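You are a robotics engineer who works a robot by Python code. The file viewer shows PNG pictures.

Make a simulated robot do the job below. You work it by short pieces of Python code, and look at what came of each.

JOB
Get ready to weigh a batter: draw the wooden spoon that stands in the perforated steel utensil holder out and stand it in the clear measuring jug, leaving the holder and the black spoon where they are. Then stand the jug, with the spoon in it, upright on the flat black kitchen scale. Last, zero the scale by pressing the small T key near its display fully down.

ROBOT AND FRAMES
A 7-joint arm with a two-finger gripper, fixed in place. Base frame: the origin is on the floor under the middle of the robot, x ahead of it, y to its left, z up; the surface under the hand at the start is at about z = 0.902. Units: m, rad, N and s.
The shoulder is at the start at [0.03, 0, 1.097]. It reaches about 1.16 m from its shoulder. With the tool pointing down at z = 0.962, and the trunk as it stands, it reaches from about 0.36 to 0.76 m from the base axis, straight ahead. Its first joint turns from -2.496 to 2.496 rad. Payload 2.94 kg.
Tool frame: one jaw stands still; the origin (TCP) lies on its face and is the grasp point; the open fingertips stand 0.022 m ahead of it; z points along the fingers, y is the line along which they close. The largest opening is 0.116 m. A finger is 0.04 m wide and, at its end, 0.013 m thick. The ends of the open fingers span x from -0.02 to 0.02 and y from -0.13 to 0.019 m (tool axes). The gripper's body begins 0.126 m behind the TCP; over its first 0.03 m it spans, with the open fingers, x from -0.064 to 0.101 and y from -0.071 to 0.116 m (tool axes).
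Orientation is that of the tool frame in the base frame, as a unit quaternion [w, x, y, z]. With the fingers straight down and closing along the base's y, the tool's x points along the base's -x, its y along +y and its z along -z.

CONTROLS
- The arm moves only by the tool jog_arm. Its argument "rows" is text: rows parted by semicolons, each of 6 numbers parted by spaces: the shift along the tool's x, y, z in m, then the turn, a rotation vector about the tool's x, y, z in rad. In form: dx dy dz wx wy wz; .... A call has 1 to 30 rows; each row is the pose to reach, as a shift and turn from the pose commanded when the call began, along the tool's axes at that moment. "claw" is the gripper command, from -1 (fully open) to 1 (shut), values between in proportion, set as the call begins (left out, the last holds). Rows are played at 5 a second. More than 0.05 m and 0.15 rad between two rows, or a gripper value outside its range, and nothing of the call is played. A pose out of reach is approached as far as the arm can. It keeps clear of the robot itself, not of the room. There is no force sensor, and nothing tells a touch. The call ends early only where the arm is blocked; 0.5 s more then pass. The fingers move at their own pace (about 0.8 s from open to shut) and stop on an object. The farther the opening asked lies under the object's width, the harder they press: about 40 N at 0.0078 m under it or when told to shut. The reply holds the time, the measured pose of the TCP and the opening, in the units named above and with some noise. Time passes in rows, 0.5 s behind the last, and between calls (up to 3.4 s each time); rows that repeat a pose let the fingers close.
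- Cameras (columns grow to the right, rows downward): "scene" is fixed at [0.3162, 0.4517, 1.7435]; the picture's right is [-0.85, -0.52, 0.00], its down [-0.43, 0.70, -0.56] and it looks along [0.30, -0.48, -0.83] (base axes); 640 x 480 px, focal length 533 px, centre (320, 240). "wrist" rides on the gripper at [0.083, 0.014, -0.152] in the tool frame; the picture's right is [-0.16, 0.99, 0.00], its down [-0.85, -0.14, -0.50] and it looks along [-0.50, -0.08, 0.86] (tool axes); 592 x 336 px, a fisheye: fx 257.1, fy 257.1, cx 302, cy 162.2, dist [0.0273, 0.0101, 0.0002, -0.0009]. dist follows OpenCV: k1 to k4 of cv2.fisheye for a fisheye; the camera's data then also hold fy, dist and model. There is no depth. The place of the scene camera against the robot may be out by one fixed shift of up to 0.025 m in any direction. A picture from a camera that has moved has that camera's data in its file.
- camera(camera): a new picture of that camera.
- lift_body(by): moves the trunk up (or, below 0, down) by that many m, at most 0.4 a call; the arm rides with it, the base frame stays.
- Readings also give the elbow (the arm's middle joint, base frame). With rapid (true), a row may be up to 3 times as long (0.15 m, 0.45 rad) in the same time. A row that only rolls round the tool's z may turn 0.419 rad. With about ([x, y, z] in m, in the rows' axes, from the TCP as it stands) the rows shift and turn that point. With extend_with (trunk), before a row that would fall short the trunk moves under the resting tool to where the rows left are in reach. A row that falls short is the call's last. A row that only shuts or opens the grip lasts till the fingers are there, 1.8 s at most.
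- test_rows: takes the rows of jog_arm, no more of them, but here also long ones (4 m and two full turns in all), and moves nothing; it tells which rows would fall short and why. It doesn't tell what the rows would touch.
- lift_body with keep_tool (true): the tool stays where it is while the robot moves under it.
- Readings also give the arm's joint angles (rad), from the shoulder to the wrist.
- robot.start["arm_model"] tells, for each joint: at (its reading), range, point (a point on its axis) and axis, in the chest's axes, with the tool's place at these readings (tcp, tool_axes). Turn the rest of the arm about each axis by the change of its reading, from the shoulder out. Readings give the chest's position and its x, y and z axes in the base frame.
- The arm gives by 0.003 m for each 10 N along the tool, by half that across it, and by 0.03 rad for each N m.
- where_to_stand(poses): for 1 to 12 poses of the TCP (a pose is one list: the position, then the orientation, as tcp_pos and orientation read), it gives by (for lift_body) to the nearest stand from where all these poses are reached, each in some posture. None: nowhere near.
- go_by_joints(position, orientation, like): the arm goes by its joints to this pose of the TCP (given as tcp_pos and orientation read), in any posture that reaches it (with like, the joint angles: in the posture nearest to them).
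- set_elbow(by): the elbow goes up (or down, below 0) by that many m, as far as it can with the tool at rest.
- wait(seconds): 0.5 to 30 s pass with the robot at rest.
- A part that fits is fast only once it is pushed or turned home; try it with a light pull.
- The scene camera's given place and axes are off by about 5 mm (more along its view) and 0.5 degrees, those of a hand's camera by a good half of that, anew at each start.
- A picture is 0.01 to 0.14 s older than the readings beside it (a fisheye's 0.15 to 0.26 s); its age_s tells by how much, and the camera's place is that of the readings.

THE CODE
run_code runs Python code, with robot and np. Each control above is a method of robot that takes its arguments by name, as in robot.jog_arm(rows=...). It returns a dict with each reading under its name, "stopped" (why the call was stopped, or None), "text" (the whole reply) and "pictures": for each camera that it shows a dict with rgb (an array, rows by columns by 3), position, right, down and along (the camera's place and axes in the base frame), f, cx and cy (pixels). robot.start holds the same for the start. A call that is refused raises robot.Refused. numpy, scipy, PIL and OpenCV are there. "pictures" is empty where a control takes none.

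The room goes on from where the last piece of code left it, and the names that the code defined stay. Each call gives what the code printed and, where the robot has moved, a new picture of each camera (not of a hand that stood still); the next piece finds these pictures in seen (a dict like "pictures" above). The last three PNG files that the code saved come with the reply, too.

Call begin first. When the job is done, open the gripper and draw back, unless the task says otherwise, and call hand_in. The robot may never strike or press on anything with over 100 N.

Request:
begin()

```text
The code runs in /workdir/runs/start0.
t: 0.0
tcp_pos: [0.4395, -0.3229, 1.1695]
orientation: [-0.001, 0.0, 1.0, 0.001]
opening: 0.1159
joint angles: [0.44, 0.161, 0.187, 0.321, -0.339, 0.452, -0.545]
elbow: [0.2582, -0.2133, 1.5661]
trunk travel left (down, up): [-0.275, 0.215]
chest position: [0.0007, -0.0016, 1.181]
chest axes: [[1.0, 0.0004, -0.0014], [-0.0004, 1.0, 0.0012], [0.0014, -0.0012, 1.0]]
at 0 s; pictures: scene, wrist
```

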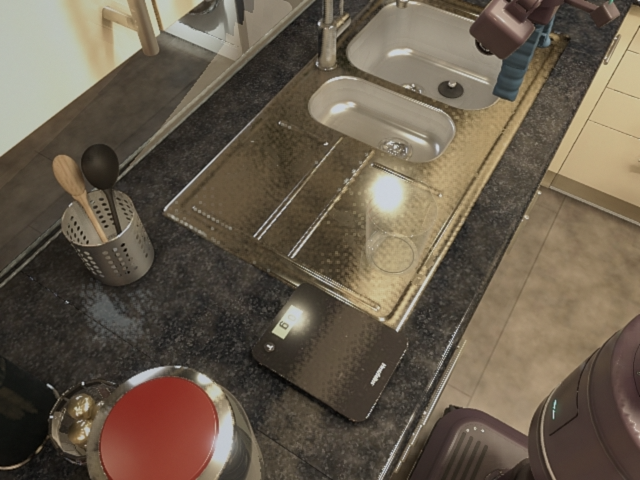

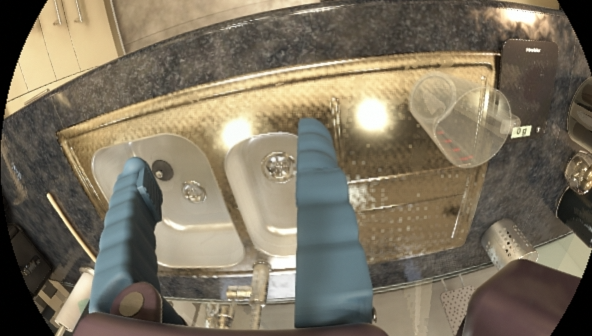

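```python
from PIL import Image
import cv2
print(robot.start.keys())
for k,v in robot.start.items():
    if k!='pictures': print(k, v)
for n,p in robot.start['pictures'].items():
    print(n,{k:v for k,v in p.items() if k!='rgb'})
def save(p,name,box=None,s=3):
    im=Image.fromarray(p['rgb'])
    if box: im=im.crop(box)
    im=im.resize((int(im.width*s),int(im.height*s)),Image.BICUBIC)
    im.save(name)
S0=robot.start['pictures']['scene'];W0=robot.start['pictures']['wrist']
save(S0,'a.png',(230,150,470,440),4)
save(S0,'b.png',(20,120,220,320),5)
save(W0,'c.png',(380,0,592,280),4)
```

```text
dict_keys(['stopped', 'text', 't', 'tcp_pos', 'orientation', 'opening', 'joint angles', 'elbow', 'trunk travel left (down, up)', 'chest position', 'chest axes', 'pictures', 'arm_model'])
stopped None
text t: 0.0
tcp_pos: [0.4395, -0.3229, 1.1695]
orientation: [-0.001, 0.0, 1.0, 0.001]
opening: 0.1159
joint angles: [0.44, 0.161, 0.187, 0.321, -0.339, 0.452, -0.545]
elbow: [0.2582, -0.2133, 1.5661]
trunk travel left (down, up): [-0.275, 0.215]
chest position: [0.0007, -0.0016, 1.181]
chest axes: [[1.0, 0.0004, -0.0014], [-0.0004, 1.0, 0.0012], [0.0014, -0.0012, 1.0]]
t 0.0
tcp_pos [0.4395, -0.3229, 1.1695]
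orientation [-0.001, 0.0, 1.0, 0.001]
opening 0.1159
joint angles [0.44, 0.161, 0.187, 0.321, -0.339, 0.452, -0.545]
elbow [0.2582, -0.2133, 1.5661]
trunk travel left (down, up) [-0.275, 0.215]
chest position [0.0007, -0.0016, 1.181]
chest axes [[1.0, 0.0004, -0.0014], [-0.0004, 1.0, 0.0012], [0.0014, -0.0012, 1.0]]
arm_model {'at': [0.44017, 0.1604, 0.18727, 0.32201, -0.33842, 0.45169, -0.54542], 'range': [[-2.46091, 2.46091], [-0.41888, 0.64577], [-0.62832, 0.62832], [-0.29671, 0.64577], [-2.86234, 2.86234], [-0.68068, 0.68068], [-3.00197, 3.00197]], 'point': [[0.0285, 0.0014, -0.084], [0.0575, -0.0122, 0.1331], [0.1085, -0.0502, 0.253], [0.2562, -0.2112, 0.3852], [0.3132, -0.2457, 0.3707], [0.4355, -0.3199, 0.2544], [0.4356, -0.32, 0.1944]], 'axis': [[0.0014, -0.0012, -1.0], [1.2782, 2.7141, -0.0016], [1.6053, -0.7566, -0.9222], [2.1971, 3.0806, 1.2971], [0.8356, -0.5067, -0.2121], [1.5552, 2.5654, -0.0007], [0.0015, -0.0012, -1.0]], 'slides': [False, False, False, False, False, False, False], 'tcp': [0.4359, -0.3202, -0.0086], 'tool_axes': [[-1.0, -0.0004, -0.0015], [-0.0004, 1.0, -0.0012], [0.0015, -0.0012, -1.0]]}
scene {'position': array([0.3162, 0.4517, 1.7435]), 'right': array([-0.8512, -0.5249,  0.    ]), 'down': array([-0.4331,  0.7024, -0.5648]), 'along': array([ 0.2965, -0.4808, -0.8252]), 'f': 532.7, 'cx': 320.0, 'cy': 240.0, 'age_s': 0.093}
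wrist {'position': array([ 0.3569, -0.3098,  1.3227]), 'right': array([0.1641, 0.9864, 0.0024]), 'down': array([ 0.8528, -0.1431,  0.5024]), 'along': array([ 0.4958, -0.0804, -0.8647]), 'f': 257.1, 'cx': 302.0, 'cy': 162.2, 'fy': 257.1, 'dist': array([ 0.0273,  0.0101,  0.0002, -0.0009]), 'model': 'fisheye', 'age_s': 0.212}
at 0 s; pictures: a.png, b.png, c.png
```

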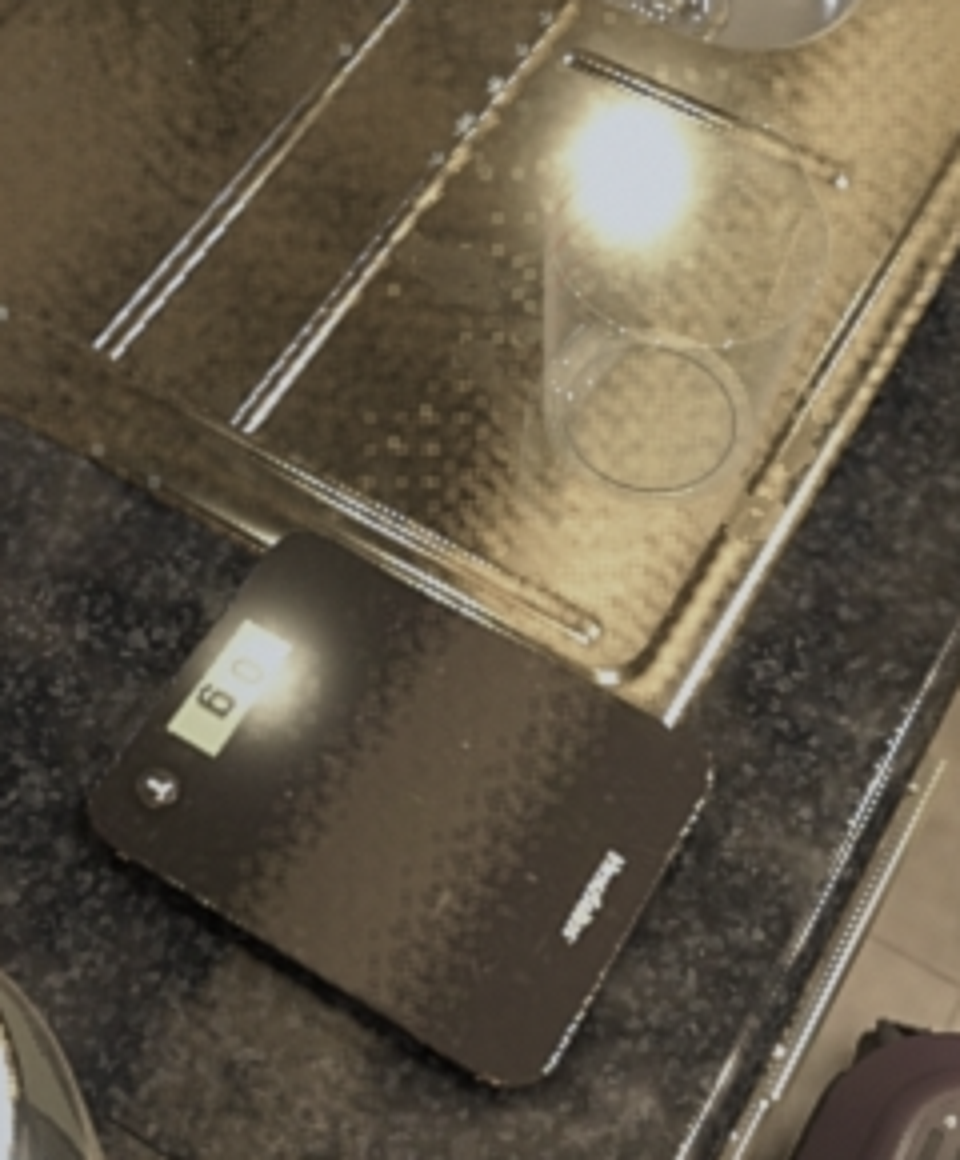

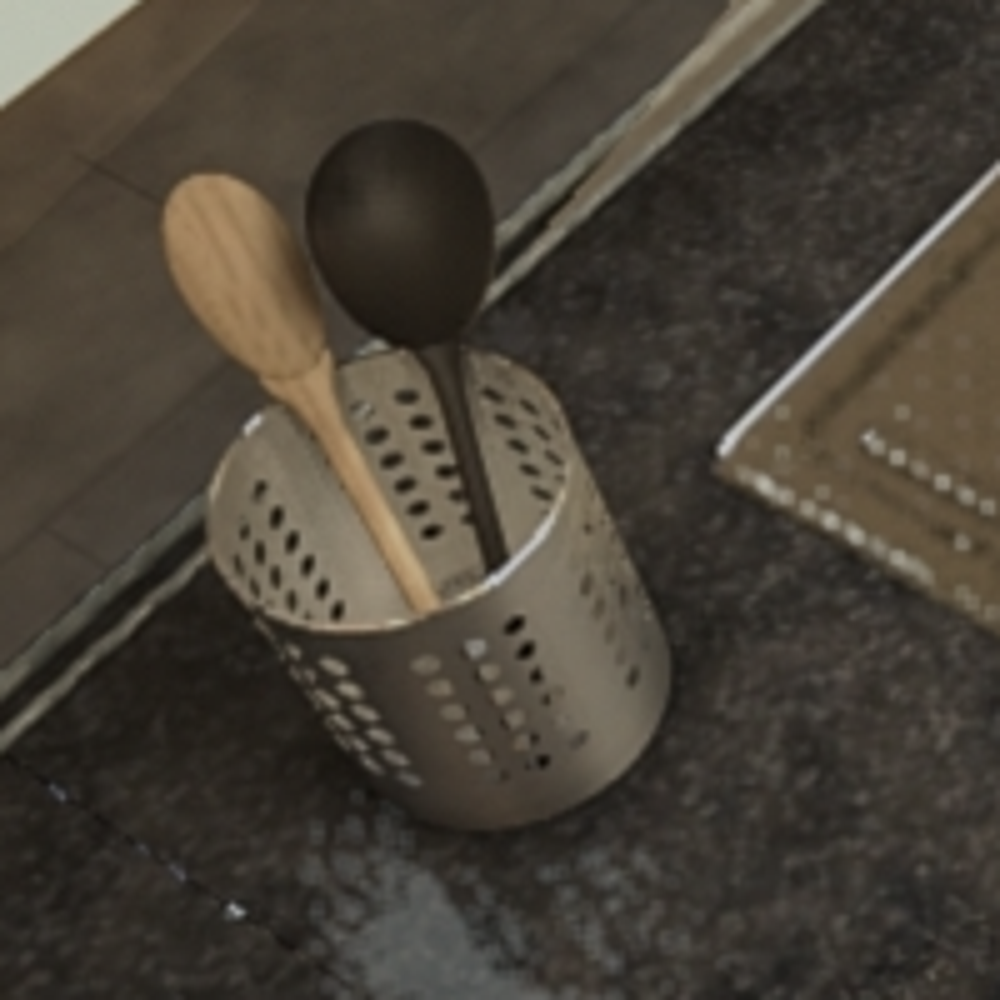

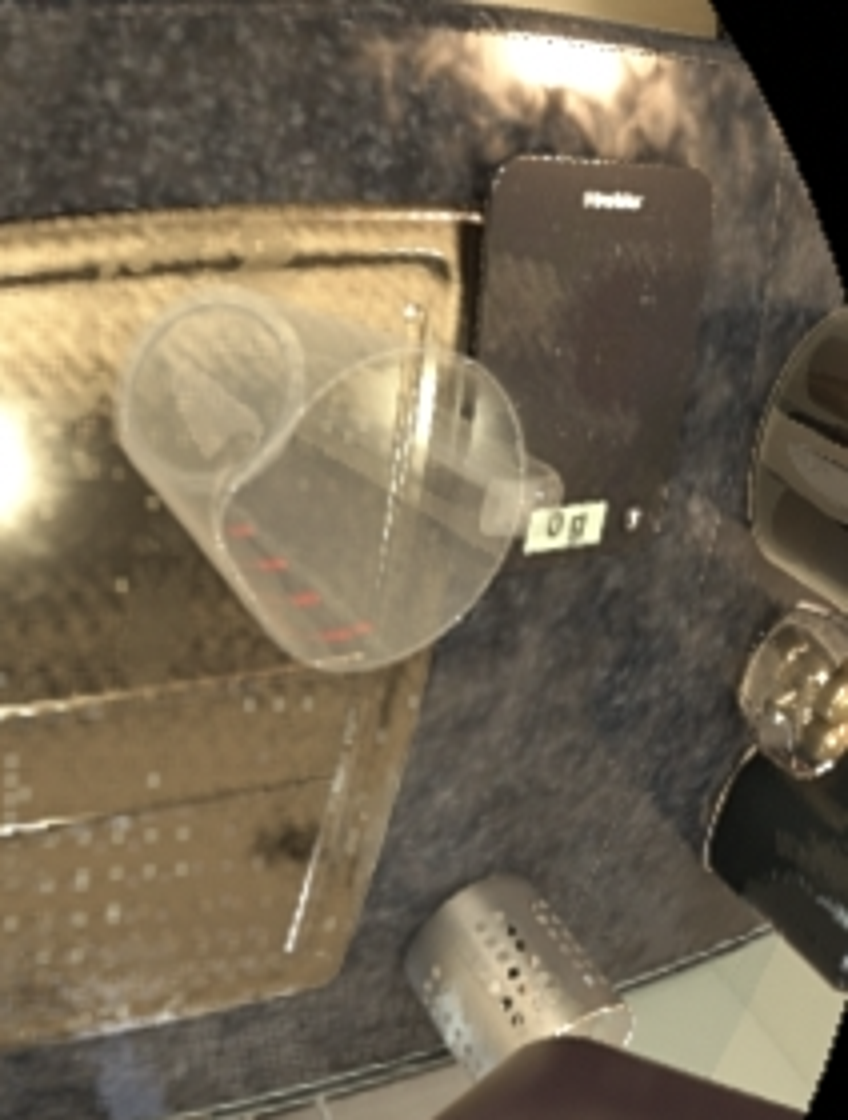

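```python
from scipy.spatial.transform import Rotation as Rot
np.set_printoptions(precision=4,suppress=True)
def ray(p,u,v):
    x=(u-p['cx'])/p['f']; y=(v-p['cy'])/p.get('fy',p['f'])
    if p.get('model')=='fisheye':
        rd=np.hypot(x,y); k=p['dist']; th=rd
        for _ in range(20):
            f=th*(1+k[0]*th**2+k[1]*th**4+k[2]*th**6+k[3]*th**8)-rd
            df=1+3*k[0]*th**2+5*k[1]*th**4+7*k[2]*th**6+9*k[3]*th**8
            th-=f/df
        s=np.sin(th)/max(rd,1e-9)
        d=np.array([x*s,y*s,np.cos(th)])
    else:
        d=np.array([x,y,1.]); d/=np.linalg.norm(d)
    w=d[0]*np.array(p['right'])+d[1]*np.array(p['down'])+d[2]*np.array(p['along'])
    return np.array(p['position']),w/np.linalg.norm(w)
def proj(p,P):
    P=np.atleast_2d(P)-np.array(p['position'])
    X=P@np.array(p['right']);Y=P@np.array(p['down']);Z=P@np.array(p['along'])
    if p.get('model')=='fisheye':
        r=np.hypot(X,Y); th=np.arctan2(r,Z);k=p['dist']
        rd=th*(1+k[0]*th**2+k[1]*th**4+k[2]*th**6+k[3]*th**8)
        s=rd/np.maximum(r,1e-9)
        return np.stack([p['cx']+p['f']*X*s,p['cy']+p['fy']*Y*s],1)
    return np.stack([p['cx']+p['f']*X/Z,p['cy']+p['f']*Y/Z],1)
def onz(p,u,v,z):
    o,d=ray(p,u,v); return o+d*(z-o[2])/d[2]
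def tri(obs):
    A=np.zeros((3,3));b=np.zeros(3);rs=[]
    for p,u,v in obs:
        o,d=ray(p,u,v);M=np.eye(3)-np.outer(d,d);A+=M;b+=M@o;rs.append((o,M))
    X=np.linalg.solve(A,b)
    return X,[round(float(np.linalg.norm(M@(X-o))),4) for o,M in rs]
print('T key',tri([(S0,230+158/4,150+789/4),(W0,380+633/4,519/4)]))
print('jug base',tri([(S0,230+651/4,150+418/4),(W0,380+212/4,388/4)]))
print('logo',tri([(S0,230+595/4,150+897/4),(W0,380+613/4,200/4)]))
for n,(u,v) in dict(a=(295,520),b=(725,745),c=(525,1100),d=(75,820)).items():
    print(n,onz(S0,230+u/4,150+v/4,0.925))
print('holder rim',onz(S0,20+390/5,120+490/5,1.035),'base',onz(S0,20+520/5,120+700/5,0.902))
for z in (1.1,1.15,1.2): print(z,onz(S0,20+245/5,120+275/5,z),onz(S0,20+400/5,120+230/5,z))
print('pot',onz(S0,160,430,1.1),onz(S0,160,430,1.2))
```

```text
T key (array([0.5828, 0.1936, 0.9161]), [0.0107, 0.0107])
jug base (array([ 0.4956, -0.0894,  0.895 ]), [0.0092, 0.0092])
logo (array([0.4062, 0.1404, 0.9125]), [0.0097, 0.0097])
a [0.5897 0.063  0.925 ]
b [0.3801 0.0599 0.925 ]
c [0.3805 0.2293 0.925 ]
d [0.59   0.2279 0.925 ]
holder rim [0.9074 0.1945 1.035 ] base [0.9062 0.1919 0.902 ]
1.1 [0.9547 0.1801 1.1   ] [0.9265 0.1401 1.1   ]
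1.15 [0.9051 0.2012 1.15  ] [0.8791 0.1643 1.15  ]
1.2 [0.8555 0.2223 1.2   ] [0.8316 0.1885 1.2   ]
pot [0.5655 0.4062 1.1   ] [0.5267 0.4133 1.2   ]
at 0 s; pictures: none, as the robot has not moved
```

```python
def q2R(q): return Rot.from_quat([q[1],q[2],q[3],q[0]]).as_matrix()
def R2q(R):
    q=Rot.from_matrix(R).as_quat(); return [float(q[3]),float(q[0]),float(q[1]),float(q[2])]
st={'p':np.array(robot.start['tcp_pos']),'R':q2R(robot.start['orientation']),'r':robot.start}
def upd(r):
    st['p']=np.array(r['tcp_pos']);st['R']=q2R(r['orientation']);st['r']=r
    return r
def show(r=None):
    r=r or st['r']
    print('t',r['t'],'p',r['tcp_pos'],'q',r['orientation'],'open',r['opening'],'stopped',r['stopped'])
    print('  j',r['joint angles'],'elbow',r['elbow'],'trunk',r['trunk travel left (down, up)'])
def mkrows(way,step=0.03,rstep=0.1,p0=None,R0=None):
    p0=st['p'] if p0 is None else p0; R0=st['R'] if R0 is None else R0
    rows=[];pp,RR=p0,R0
    for P,R in way:
        P=np.array(P,float);R=RR if R is None else R
        rv=Rot.from_matrix(RR.T@R).as_rotvec()
        n=max(1,int(np.ceil(max(np.linalg.norm(P-pp)/step,np.linalg.norm(rv)/rstep))))
        for i in range(1,n+1):
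            s=i/n
            Pi=pp+(P-pp)*s;Ri=RR@Rot.from_rotvec(rv*s).as_matrix()
            rows.append(np.r_[R0.T@(Pi-p0),Rot.from_matrix(R0.T@Ri).as_rotvec()])
        pp,RR=P,R
    return rows
def fmt(rows): return '; '.join(' '.join('%.5f'%x for x in r) for r in rows)
def move(P,R=None,step=0.03,rstep=0.1,claw=None,hold=0,**kw):
    return path([(P,R)],step,rstep,claw,hold,**kw)
def path(way,step=0.03,rstep=0.1,claw=None,hold=0,**kw):
    rows=mkrows(way,step,rstep)
    rows+= [rows[-1]]*hold
    assert len(rows)<=30,len(rows)
    if claw is not None: kw['claw']=claw
    r=upd(robot.jog_arm(rows=fmt(rows),**kw)); show(r)
    if r['stopped']: print(r['text'])
    return r
def test(way):
    rows=mkrows(way,10,10)
    r=robot.test_rows(rows=fmt(rows)); print(r['text']); return r
def Rz_y(z,y):
    z=np.array(z,float);z/=np.linalg.norm(z);y=np.array(y,float);y-=z*(y@z);y/=np.linalg.norm(y)
    return np.stack([np.cross(y,z),y,z],1)
def Rpy(pitch,yaw=0,roll=0):
    # pitch: degrees from straight down toward forward; yaw about base z; roll about tool z
    R=Rot.from_euler('z',yaw,degrees=True).as_matrix()@Rot.from_euler('y',-pitch,degrees=True).as_matrix()@np.diag([-1.,1,-1])
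    return R@Rot.from_euler('z',roll,degrees=True).as_matrix()
print(Rpy(90))
for z in (1.3,1.35,1.4,1.45,1.5): print(z,onz(S0,0,163,z),onz(S0,100,62,z),onz(S0,150,52,z))
print('wall base',onz(S0,0,280,0.902),onz(S0,300,15,0.902))
test([([0.45,-0.1,1.25],Rpy(0)),([0.5,0.1,1.25],Rpy(0)),([0.6,0.1,1.2],Rpy(45))])
```

```text
[[-0.  0.  1.]
 [ 0.  1.  0.]
 [-1.  0. -0.]]
1.3 [0.8354 0.2924 1.3   ] [0.8686 0.1042 1.3   ] [0.8271 0.054  1.3   ]
1.35 [0.7768 0.3104 1.35  ] [0.8063 0.1434 1.35  ] [0.7695 0.0989 1.35  ]
1.4 [0.7183 0.3283 1.4   ] [0.744  0.1825 1.4   ] [0.7119 0.1437 1.4   ]
1.45 [0.6598 0.3463 1.45  ] [0.6818 0.2217 1.45  ] [0.6543 0.1885 1.45  ]
1.5 [0.6012 0.3643 1.5   ] [0.6195 0.2609 1.5   ] [0.5967 0.2334 1.5   ]
wall base [1.0682 0.3424 0.902 ] [ 1.0498 -0.6353  0.902 ]
every row is in reach
at 0 s; pictures: scene, wrist
```

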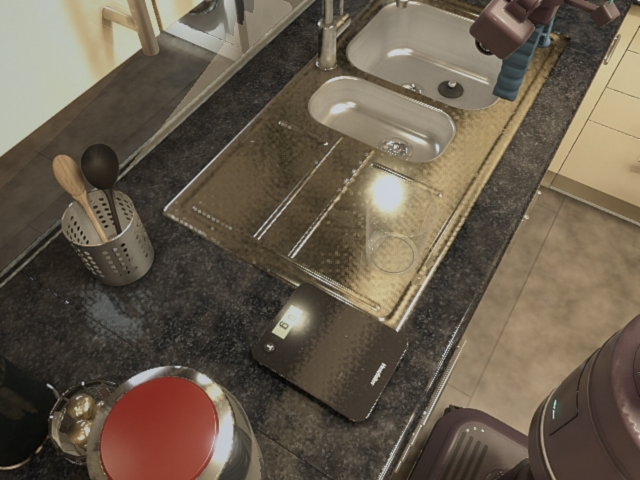

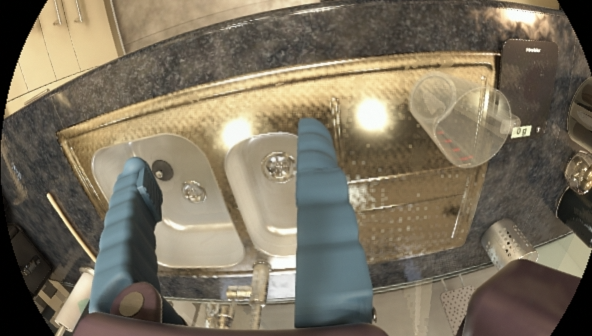

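```python
pics=[]
def snap(name=None,s=2):
    robot.wait(seconds=0.5)
    r=robot.camera(camera='wrist'); upd(r); p=r['pictures']['wrist']; p['tcp']=st['p'].copy(); p['R']=st['R'].copy(); pics.append(p)
    if name: save(p,name,None,s)
    print('pic',len(pics)-1)
    return p
def scene(name=None,box=None,s=2):
    r=robot.camera(camera='scene'); p=r['pictures']['scene']
    if name: save(p,name,box,s)
    return p
move([0.47,-0.16,1.2],Rpy(0))
snap('a.png')
move([0.50,0.06,1.2],Rpy(0))
snap('b.png')
```

```text
t 2.3 p [0.4679, -0.159, 1.2013] q [-0.001, 0.0, 1.0, 0.001] open 0.1159 stopped None
  j [0.246, 0.105, 0.094, 0.374, -0.183, 0.443, -0.262] elbow [0.2668, -0.1066, 1.6027] trunk [-0.275, 0.215]
Traceback (most recent call last):
  File "code4", line 14, in <module>
    snap('a.png')
    ~~~~^^^^^^^^^
  File "code4", line 5, in snap
    r=robot.camera(camera='wrist'); upd(r); p=r['pictures']['wrist']; p['tcp']=st['p'].copy(); p['R']=st['R'].copy(); pics.append(p)
                                    ~~~^^^
  File "code3", line 7, in upd
    st['p']=np.array(r['tcp_pos']);st['R']=q2R(r['orientation']);st['r']=r
                     ~^^^^^^^^^^^
KeyError: 'tcp_pos'
at 3 s; pictures: scene, wrist
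```

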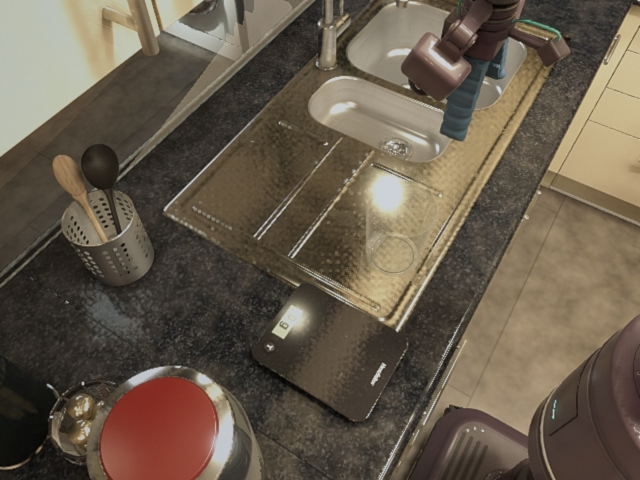

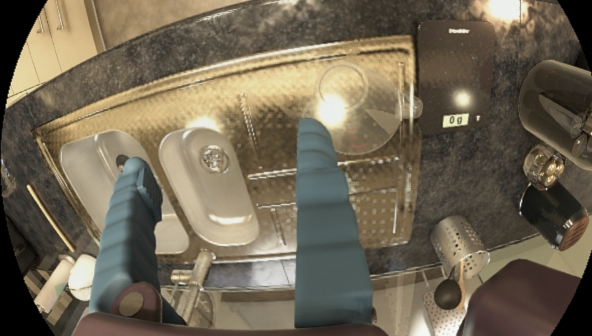

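```python
def snap(name=None,s=2):
    upd(robot.wait(seconds=0.5))
    r=robot.camera(camera='wrist'); p=r['pictures']['wrist']; p['tcp']=st['p'].copy(); p['R']=st['R'].copy(); pics.append(p)
    if name: save(p,name,None,s)
    print('pic',len(pics)-1,p['tcp'],p['position'])
    return p
snap('a.png')
move([0.50,0.03,1.2],Rpy(0))
snap('b.png')
move([0.60,0.08,1.15],Rpy(20))
snap('c.png')
```

```text
pic 0 [ 0.4681 -0.159   1.2013] [ 0.3856 -0.1463  1.3533]
t 5.3 p [0.4988, 0.0294, 1.2007] q [0.0, 0.001, 1.0, -0.003] open 0.1159 stopped None
  j [-0.024, 0.11, -0.038, 0.372, 0.07, 0.44, 0.033] elbow [0.2897, 0.0242, 1.6034] trunk [-0.275, 0.215]
pic 1 [0.4986 0.0299 1.2003] [0.4165 0.0455 1.353 ]
t 7.8 p [0.6016, 0.0804, 1.149] q [0.173, -0.001, 0.985, -0.001] open 0.1159 stopped None
  j [-0.108, 0.131, -0.077, 0.422, 0.112, 0.237, 0.117] elbow [0.3113, 0.0647, 1.5644] trunk [-0.275, 0.215]
pic 2 [0.6016 0.0804 1.1491] [0.4736 0.0947 1.2651]
at 8 s; pictures: scene, wrist, a.png, b.png, c.png
```

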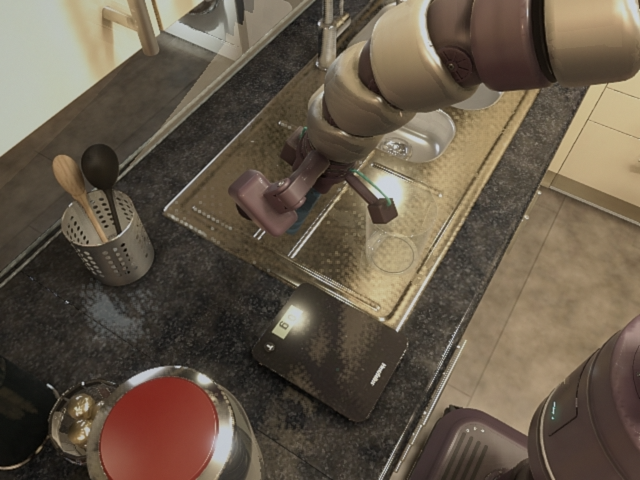

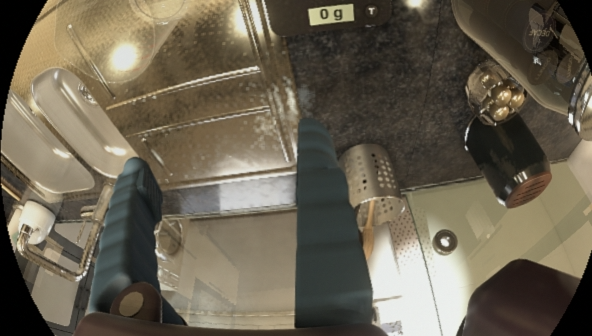

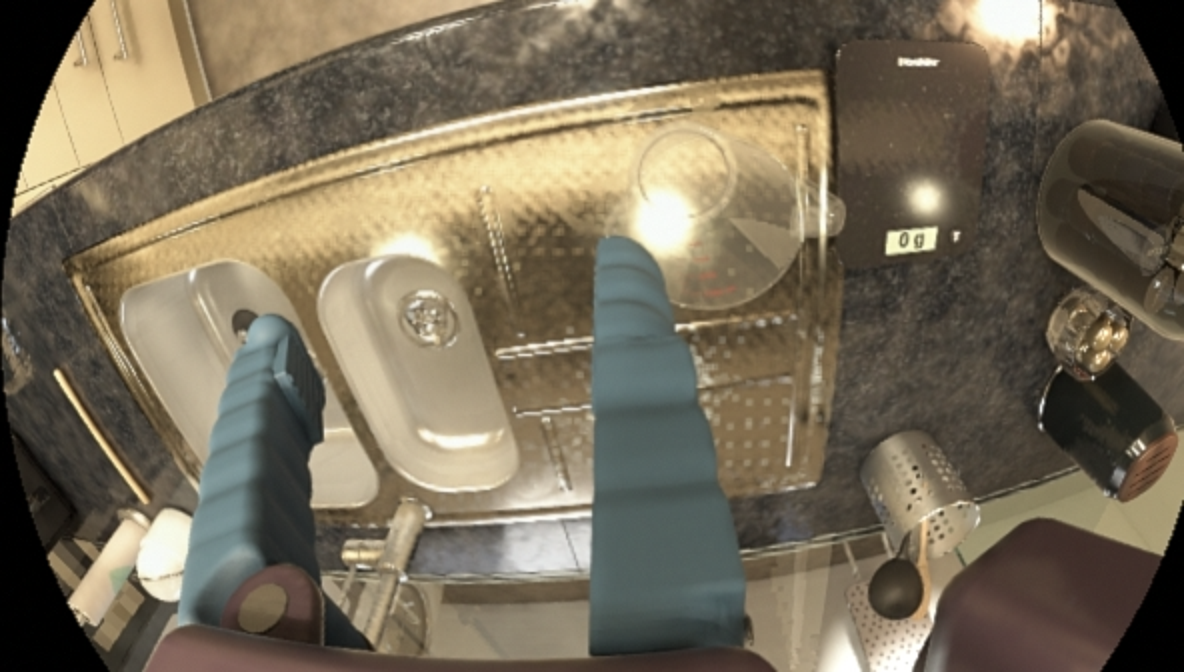

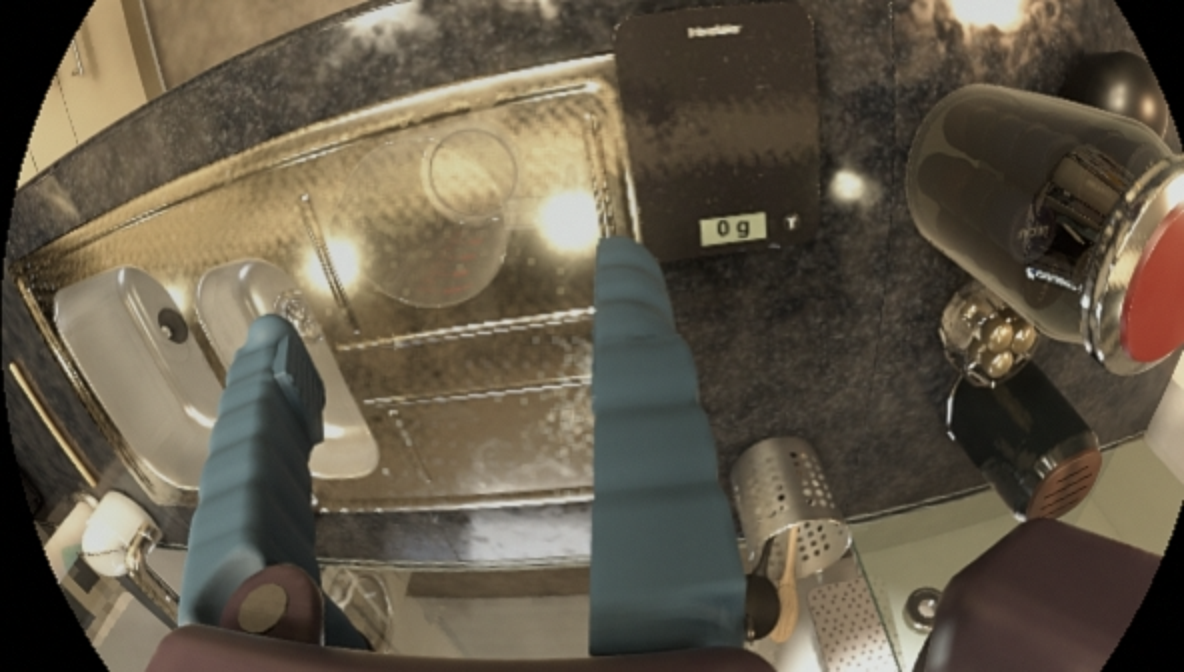

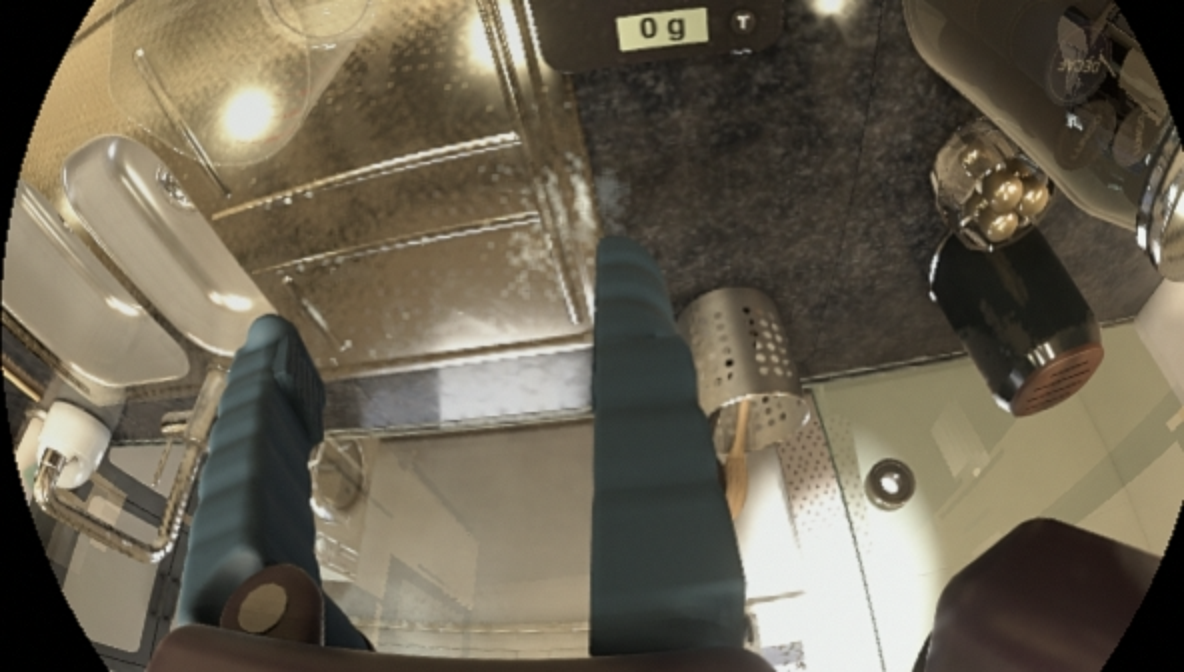

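```python
def tri2(obs):
    return tri([(p,u/2-0.25,v/2-0.25) for p,u,v in obs])
P0,P1,P2=pics[:3]
Tk=tri2([(P0,956,237),(P1,791,222),(P2,742,21),(W0,2*(380+633/4),519/2)]);print('T',Tk)
D1=tri2([(P0,885,231),(P1,700,218),(P2,616,17)]);print('D1',D1)
D2=tri2([(P0,936,226),(P1,765,211),(P2,707,7)]);print('D2',D2)
D3=tri2([(P0,936,251),(P1,767,238),(P2,708,41)]);print('D3',D3)
D4=tri2([(P0,887,256),(P1,702,247),(P2,621,51)]);print('D4',D4)
LG=tri2([(P0,918,62),(P1,714,31),(W0,2*(380+613/4),100)]);print('logo',LG)
JB=tri2([(P0,684,172),(P1,472,172),(W0,2*(380+212/4),388/2)]);print('jug base',JB)
G1=tri2([(P0,790,464),(P2,576,321),(W0,2*(380+290/4),948/2)]);print('groove end',G1)
G2=tri2([(P0,803,128),(P1,591,118),(W0,2*(380+412/4),313/2)]);print('groove end2',G2)
for n,X,uv in [('T',Tk,(230+158/4,150+789/4)),('logo',LG,(230+595/4,150+897/4)),('jb',JB,(230+651/4,150+418/4)),('G2',G2,(230+592/4,150+632/4))]:
    o,d=ray(S0,uv[0]-0.375,uv[1]-0.375); e=(X[0]-o); e-=d*(e@d); print(n,e,proj(S0,X[0]),uv)
save(P0,'a.png',(280,40,440,180),6)
save(P1,'b.png',(140,40,300,180),6)
save(P2,'c.png',(30,0,210,110),6)
```

```text
T (array([0.5891, 0.1882, 0.9204]), [0.0012, 0.0017, 0.0011, 0.002])
D1 (array([0.5786, 0.1053, 0.9077]), [0.0007, 0.0015, 0.0008])
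D2 (array([0.5794, 0.1675, 0.9081]), [0.0005, 0.0013, 0.0009])
D3 (array([0.603 , 0.1655, 0.9162]), [0.0013, 0.001, 0.0004])
D4 (array([0.6018, 0.1041, 0.9177]), [0.0004, 0.001, 0.0009])
logo (array([0.4137, 0.1326, 0.919 ]), [0.001, 0.0009, 0.001])
jug base (array([ 0.5011, -0.0927,  0.9004]), [0.0011, 0.0006, 0.0016])
groove end (array([0.8976, 0.0166, 0.8971]), [0.0022, 0.0005, 0.0028])
groove end2 (array([0.4736, 0.0221, 0.8965]), [0.0013, 0.0001, 0.0012])
T [ 0.0156 -0.0072  0.0071] [[263.5173 337.0824]] (269.5, 347.25)
logo [ 0.0166 -0.0088  0.0049] [[372.1584 363.0627]] (378.75, 374.25)
jb [ 0.0137 -0.0052  0.0061] [[387.5595 247.2046]] (392.75, 254.5)
G2 [ 0.0155 -0.0039  0.0045] [[371.2056 300.6772]] (378.0, 308.0)
at 8 s; pictures: a.png, b.png, c.png
```

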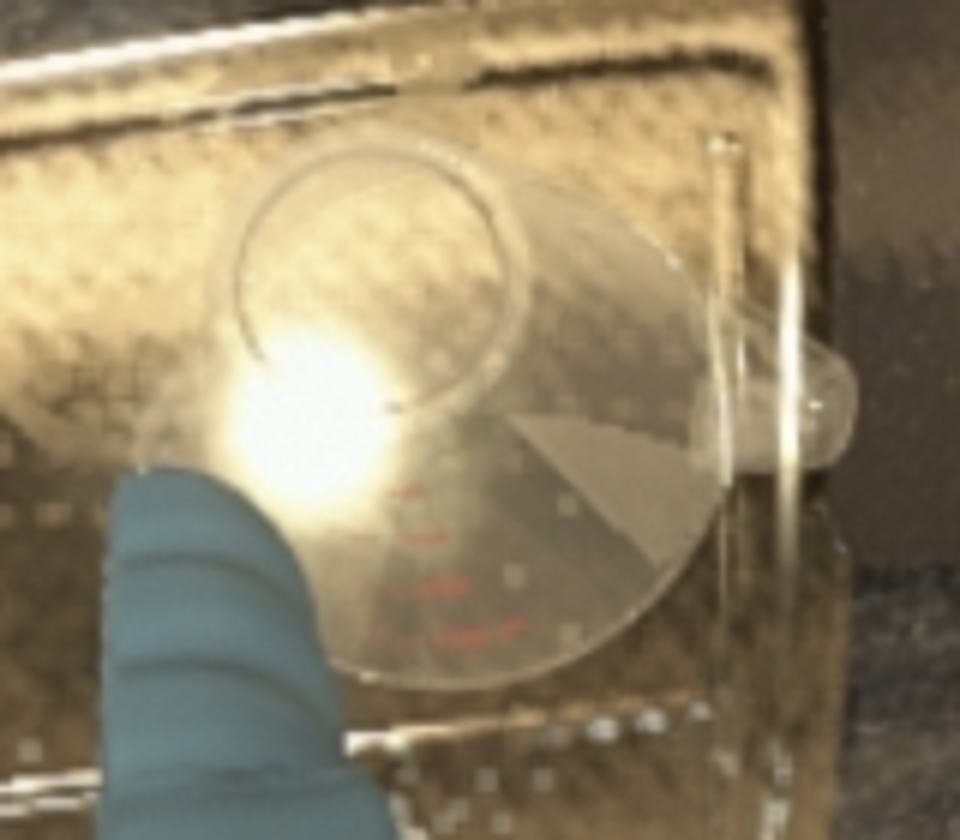

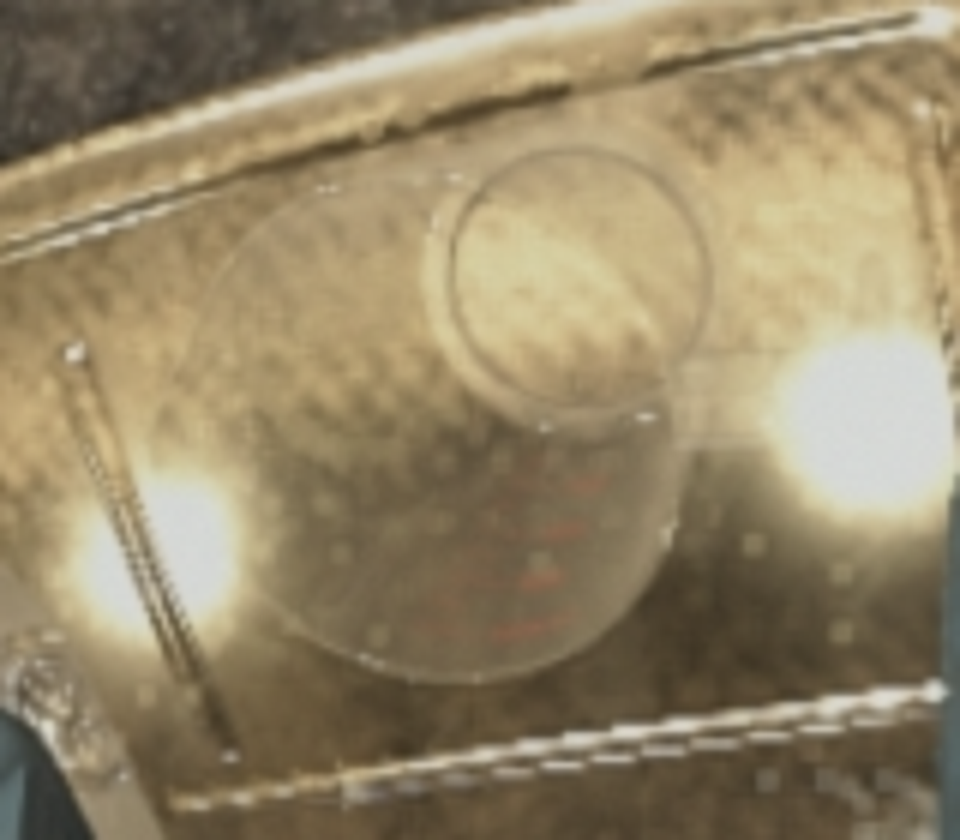

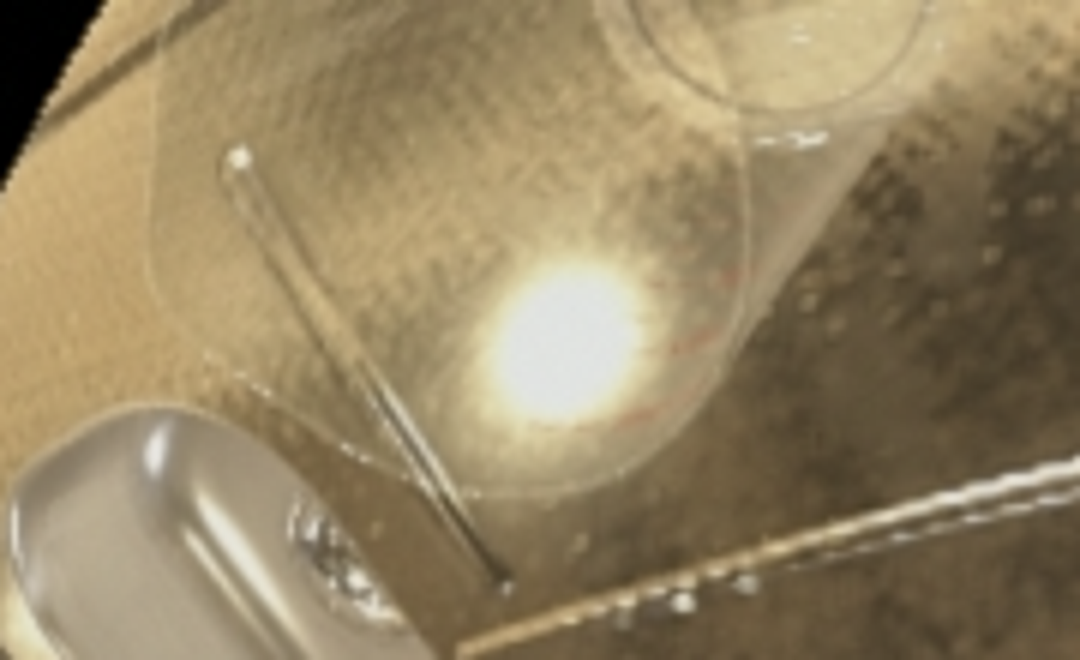

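```python
from scipy.optimize import least_squares
def cp(pts,box,s): return [(box[0]+(u+.5)/s-.5,box[1]+(v+.5)/s-.5) for u,v in pts]
def fitcirc(obs,x0):
    def f(x):
        res=[]
        for p,pts in obs:
            for u,v in pts:
                P=onz(p,u,v,x[2]); res.append(np.hypot(P[0]-x[0],P[1]-x[1])-x[3])
        return np.array(res)
    r=least_squares(f,x0); return r.x,np.abs(r.fun).max()
rim=[(W0,cp([(420,346),(490,372),(522,450),(515,550),(440,640),(340,672),(340,375)],(380,0),4)),
(P0,cp([(600,208),(680,275),(732,420),(700,550),(600,650),(450,690),(350,672)],(280,40),6)),
(P1,cp([(330,188),(240,250),(450,178),(690,430),(660,560),(580,650),(450,683),(300,635)],(140,40),6)),
(P2,cp([(720,70),(748,200),(735,330),(650,455),(520,497),(360,455)],(30,0),6))]
print(fitcirc(rim,[0.5,-0.09,1.05,0.06]))
base=[(P0,cp([(237,280),(375,147),(510,280),(400,410),(280,180),(480,360)],(280,40),6)),
(P1,cp([(450,275),(580,148),(710,275),(580,407),(490,370),(670,185)],(140,40),6)),
(P2,cp([(640,10),(700,85),(790,110),(880,75),(925,10)],(30,0),6))]
print(fitcirc(base,[0.5,-0.09,0.9,0.04]))
base=[(P0,cp([(213,280),(375,125),(533,280),(490,385)],(280,40),6)),
(P1,cp([(425,275),(580,125),(560,432),(470,385)],(140,40),6)),
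(W0,cp([(122,400),(215,288),(303,380),(200,488)],(380,0),4))]
print(fitcirc(base,[0.5,-0.09,0.9,0.04]))
print('handle tip',tri([(W0,380+560/4,485/4),(P0,280+857/6,40+410/6)]))
```

```text
(array([ 0.503 , -0.0918,  1.0468,  0.059 ]), np.float64(0.0038432453776579903))
(array([ 0.5024, -0.0925,  0.8969,  0.0413]), np.float64(0.0020227450764580407))
(array([ 0.5021, -0.0928,  0.904 ,  0.0478]), np.float64(0.0010588964615732763))
handle tip (array([0.5103, 0.0042, 1.03  ]), [0.0018, 0.0018])
at 8 s; pictures: none, as the robot has not moved
```

```python
test([([0.70,0.10,1.13],Rpy(50)),([0.72,0.20,1.13],Rpy(60)),([0.72,0.20,1.13],Rpy(90))])
move([0.70,0.08,1.13],Rpy(50))
snap('a.png')
scene('b.png')
```

```text
every row is in reach
t 10.0 p [0.6999, 0.0815, 1.131] q [0.423, 0.0, 0.906, 0.003] open 0.1159 stopped None
  j [-0.129, 0.154, -0.122, 0.518, 0.14, -0.084, 0.188] elbow [0.3263, 0.0868, 1.5059] trunk [-0.275, 0.215]
pic 3 [0.7002 0.0817 1.1311] [0.5304 0.0946 1.1643]
at 10 s; pictures: scene, wrist, a.png, b.png
```

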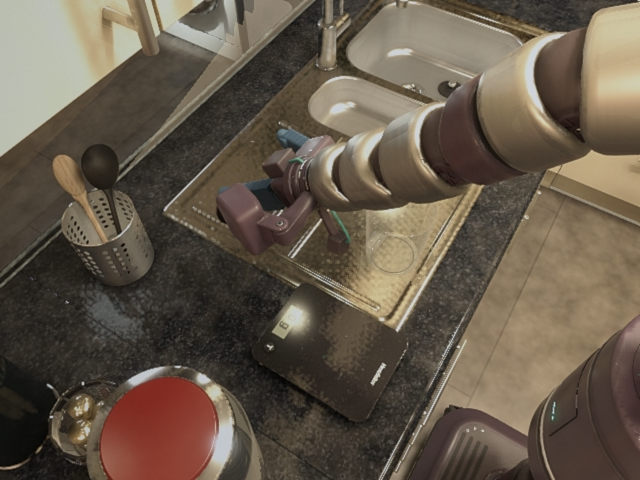

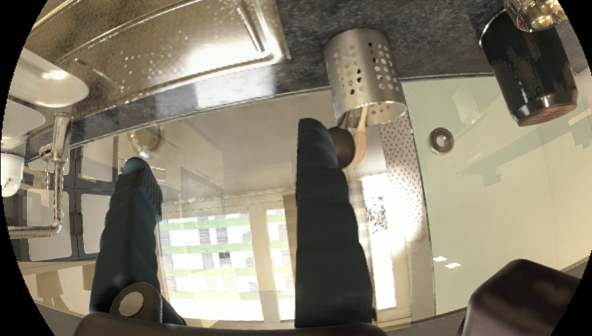

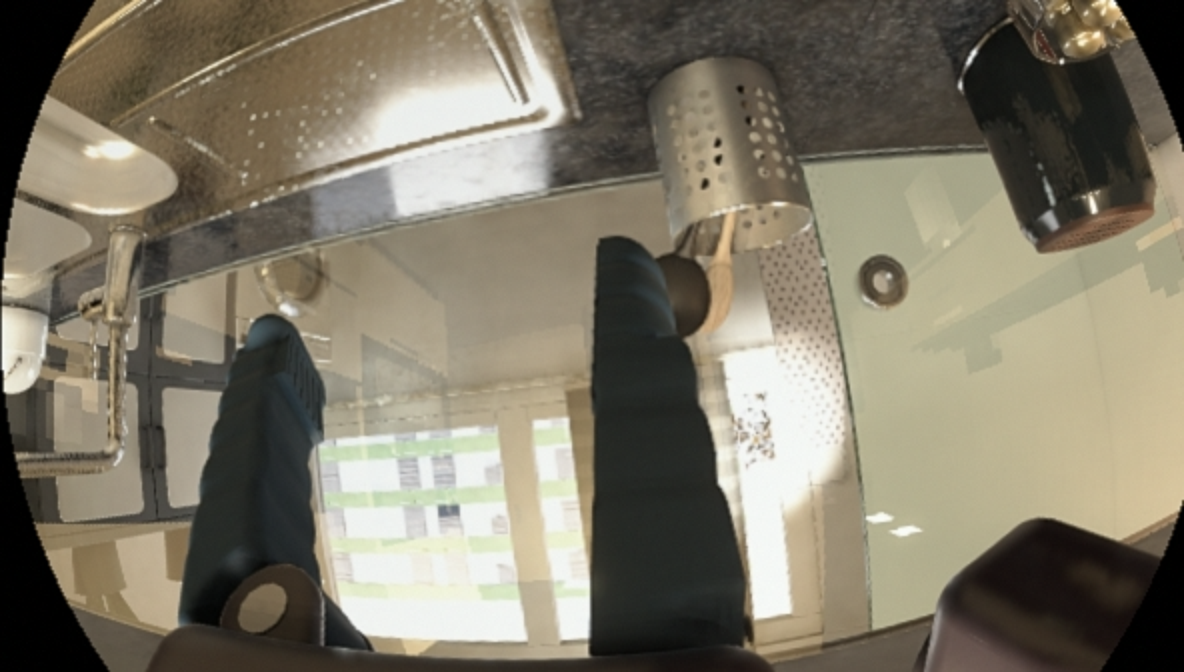

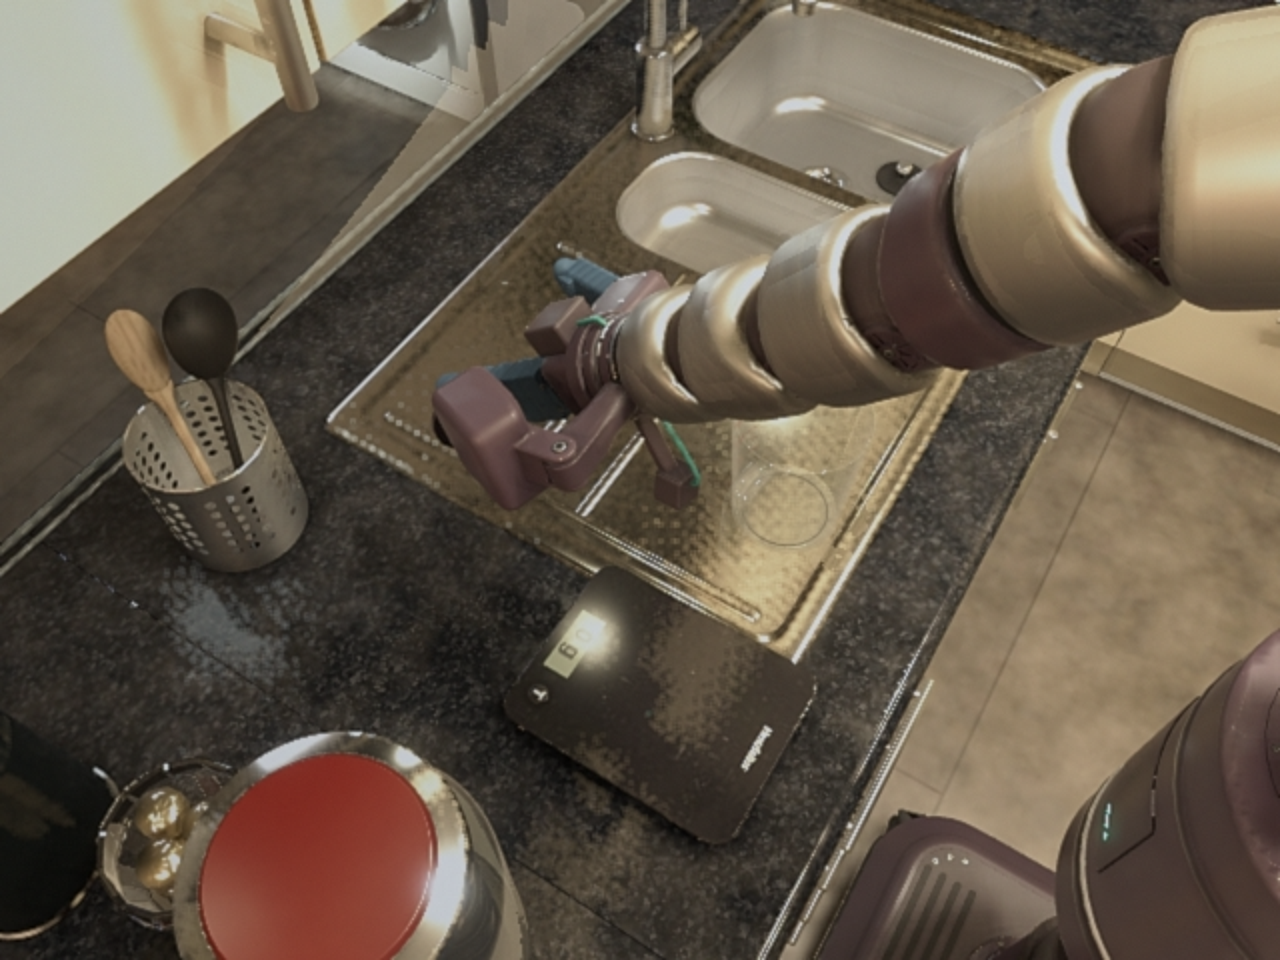

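```python
Sc=dict(S0); Sc['position']=S0['position']+np.array([0.0155,-0.006,0.006])
P3=pics[3]
redS=[(100,440),(112,400),(165,377),(205,395),(218,430),(205,470)]
redW=cp([(1122,310),(1135,255),(1165,212),(1130,350),(1150,362),(1175,345)],(0,0),2)
print('red lid',fitcirc([(Sc,redS),(P1,redW)],[0.55,0.4,1.15,0.06]))
lidS=[(87,450),(105,402),(168,366),(220,385),(238,425)]
lidW=cp([(1085,330),(1100,250),(1140,190),(1110,372)],(0,0),2)
print('lid',fitcirc([(Sc,lidS),(P1,lidW)],[0.55,0.4,1.15,0.06]))
hS=cp([(208,510),(250,420),(400,345),(500,360),(570,460),(500,578),(350,630),(240,595)],(20,120),5)
h3=cp([(750,202),(810,215),(790,240),(750,250),(690,222)],(0,0),2)
h2=cp([(760,393),(810,405),(790,437),(720,410)],(0,0),2)
h1=cp([(800,520),(850,538),(830,565),(755,548)],(0,0),2)
print('holder',fitcirc([(Sc,hS),(P3,h3),(P2,h2),(P1,h1)],[0.9,0.19,1.035,0.06]))
save(P3,'a.png',(300,70,420,190),8)
save(P0,'b.png',(400,210,520,330),8)
save(P1,'c.png',(340,210,460,330),8)
```

```text
red lid (array([0.559 , 0.4098, 1.156 , 0.0653]), np.float64(0.005213289870671586))
lid (array([0.5597, 0.4063, 1.1419, 0.0818]), np.float64(0.002498164387393406))
holder (array([0.9308, 0.1836, 1.035 , 0.0604]), np.float64(0.006962745882724719))
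at 10 s; pictures: a.png, b.png, c.png
```

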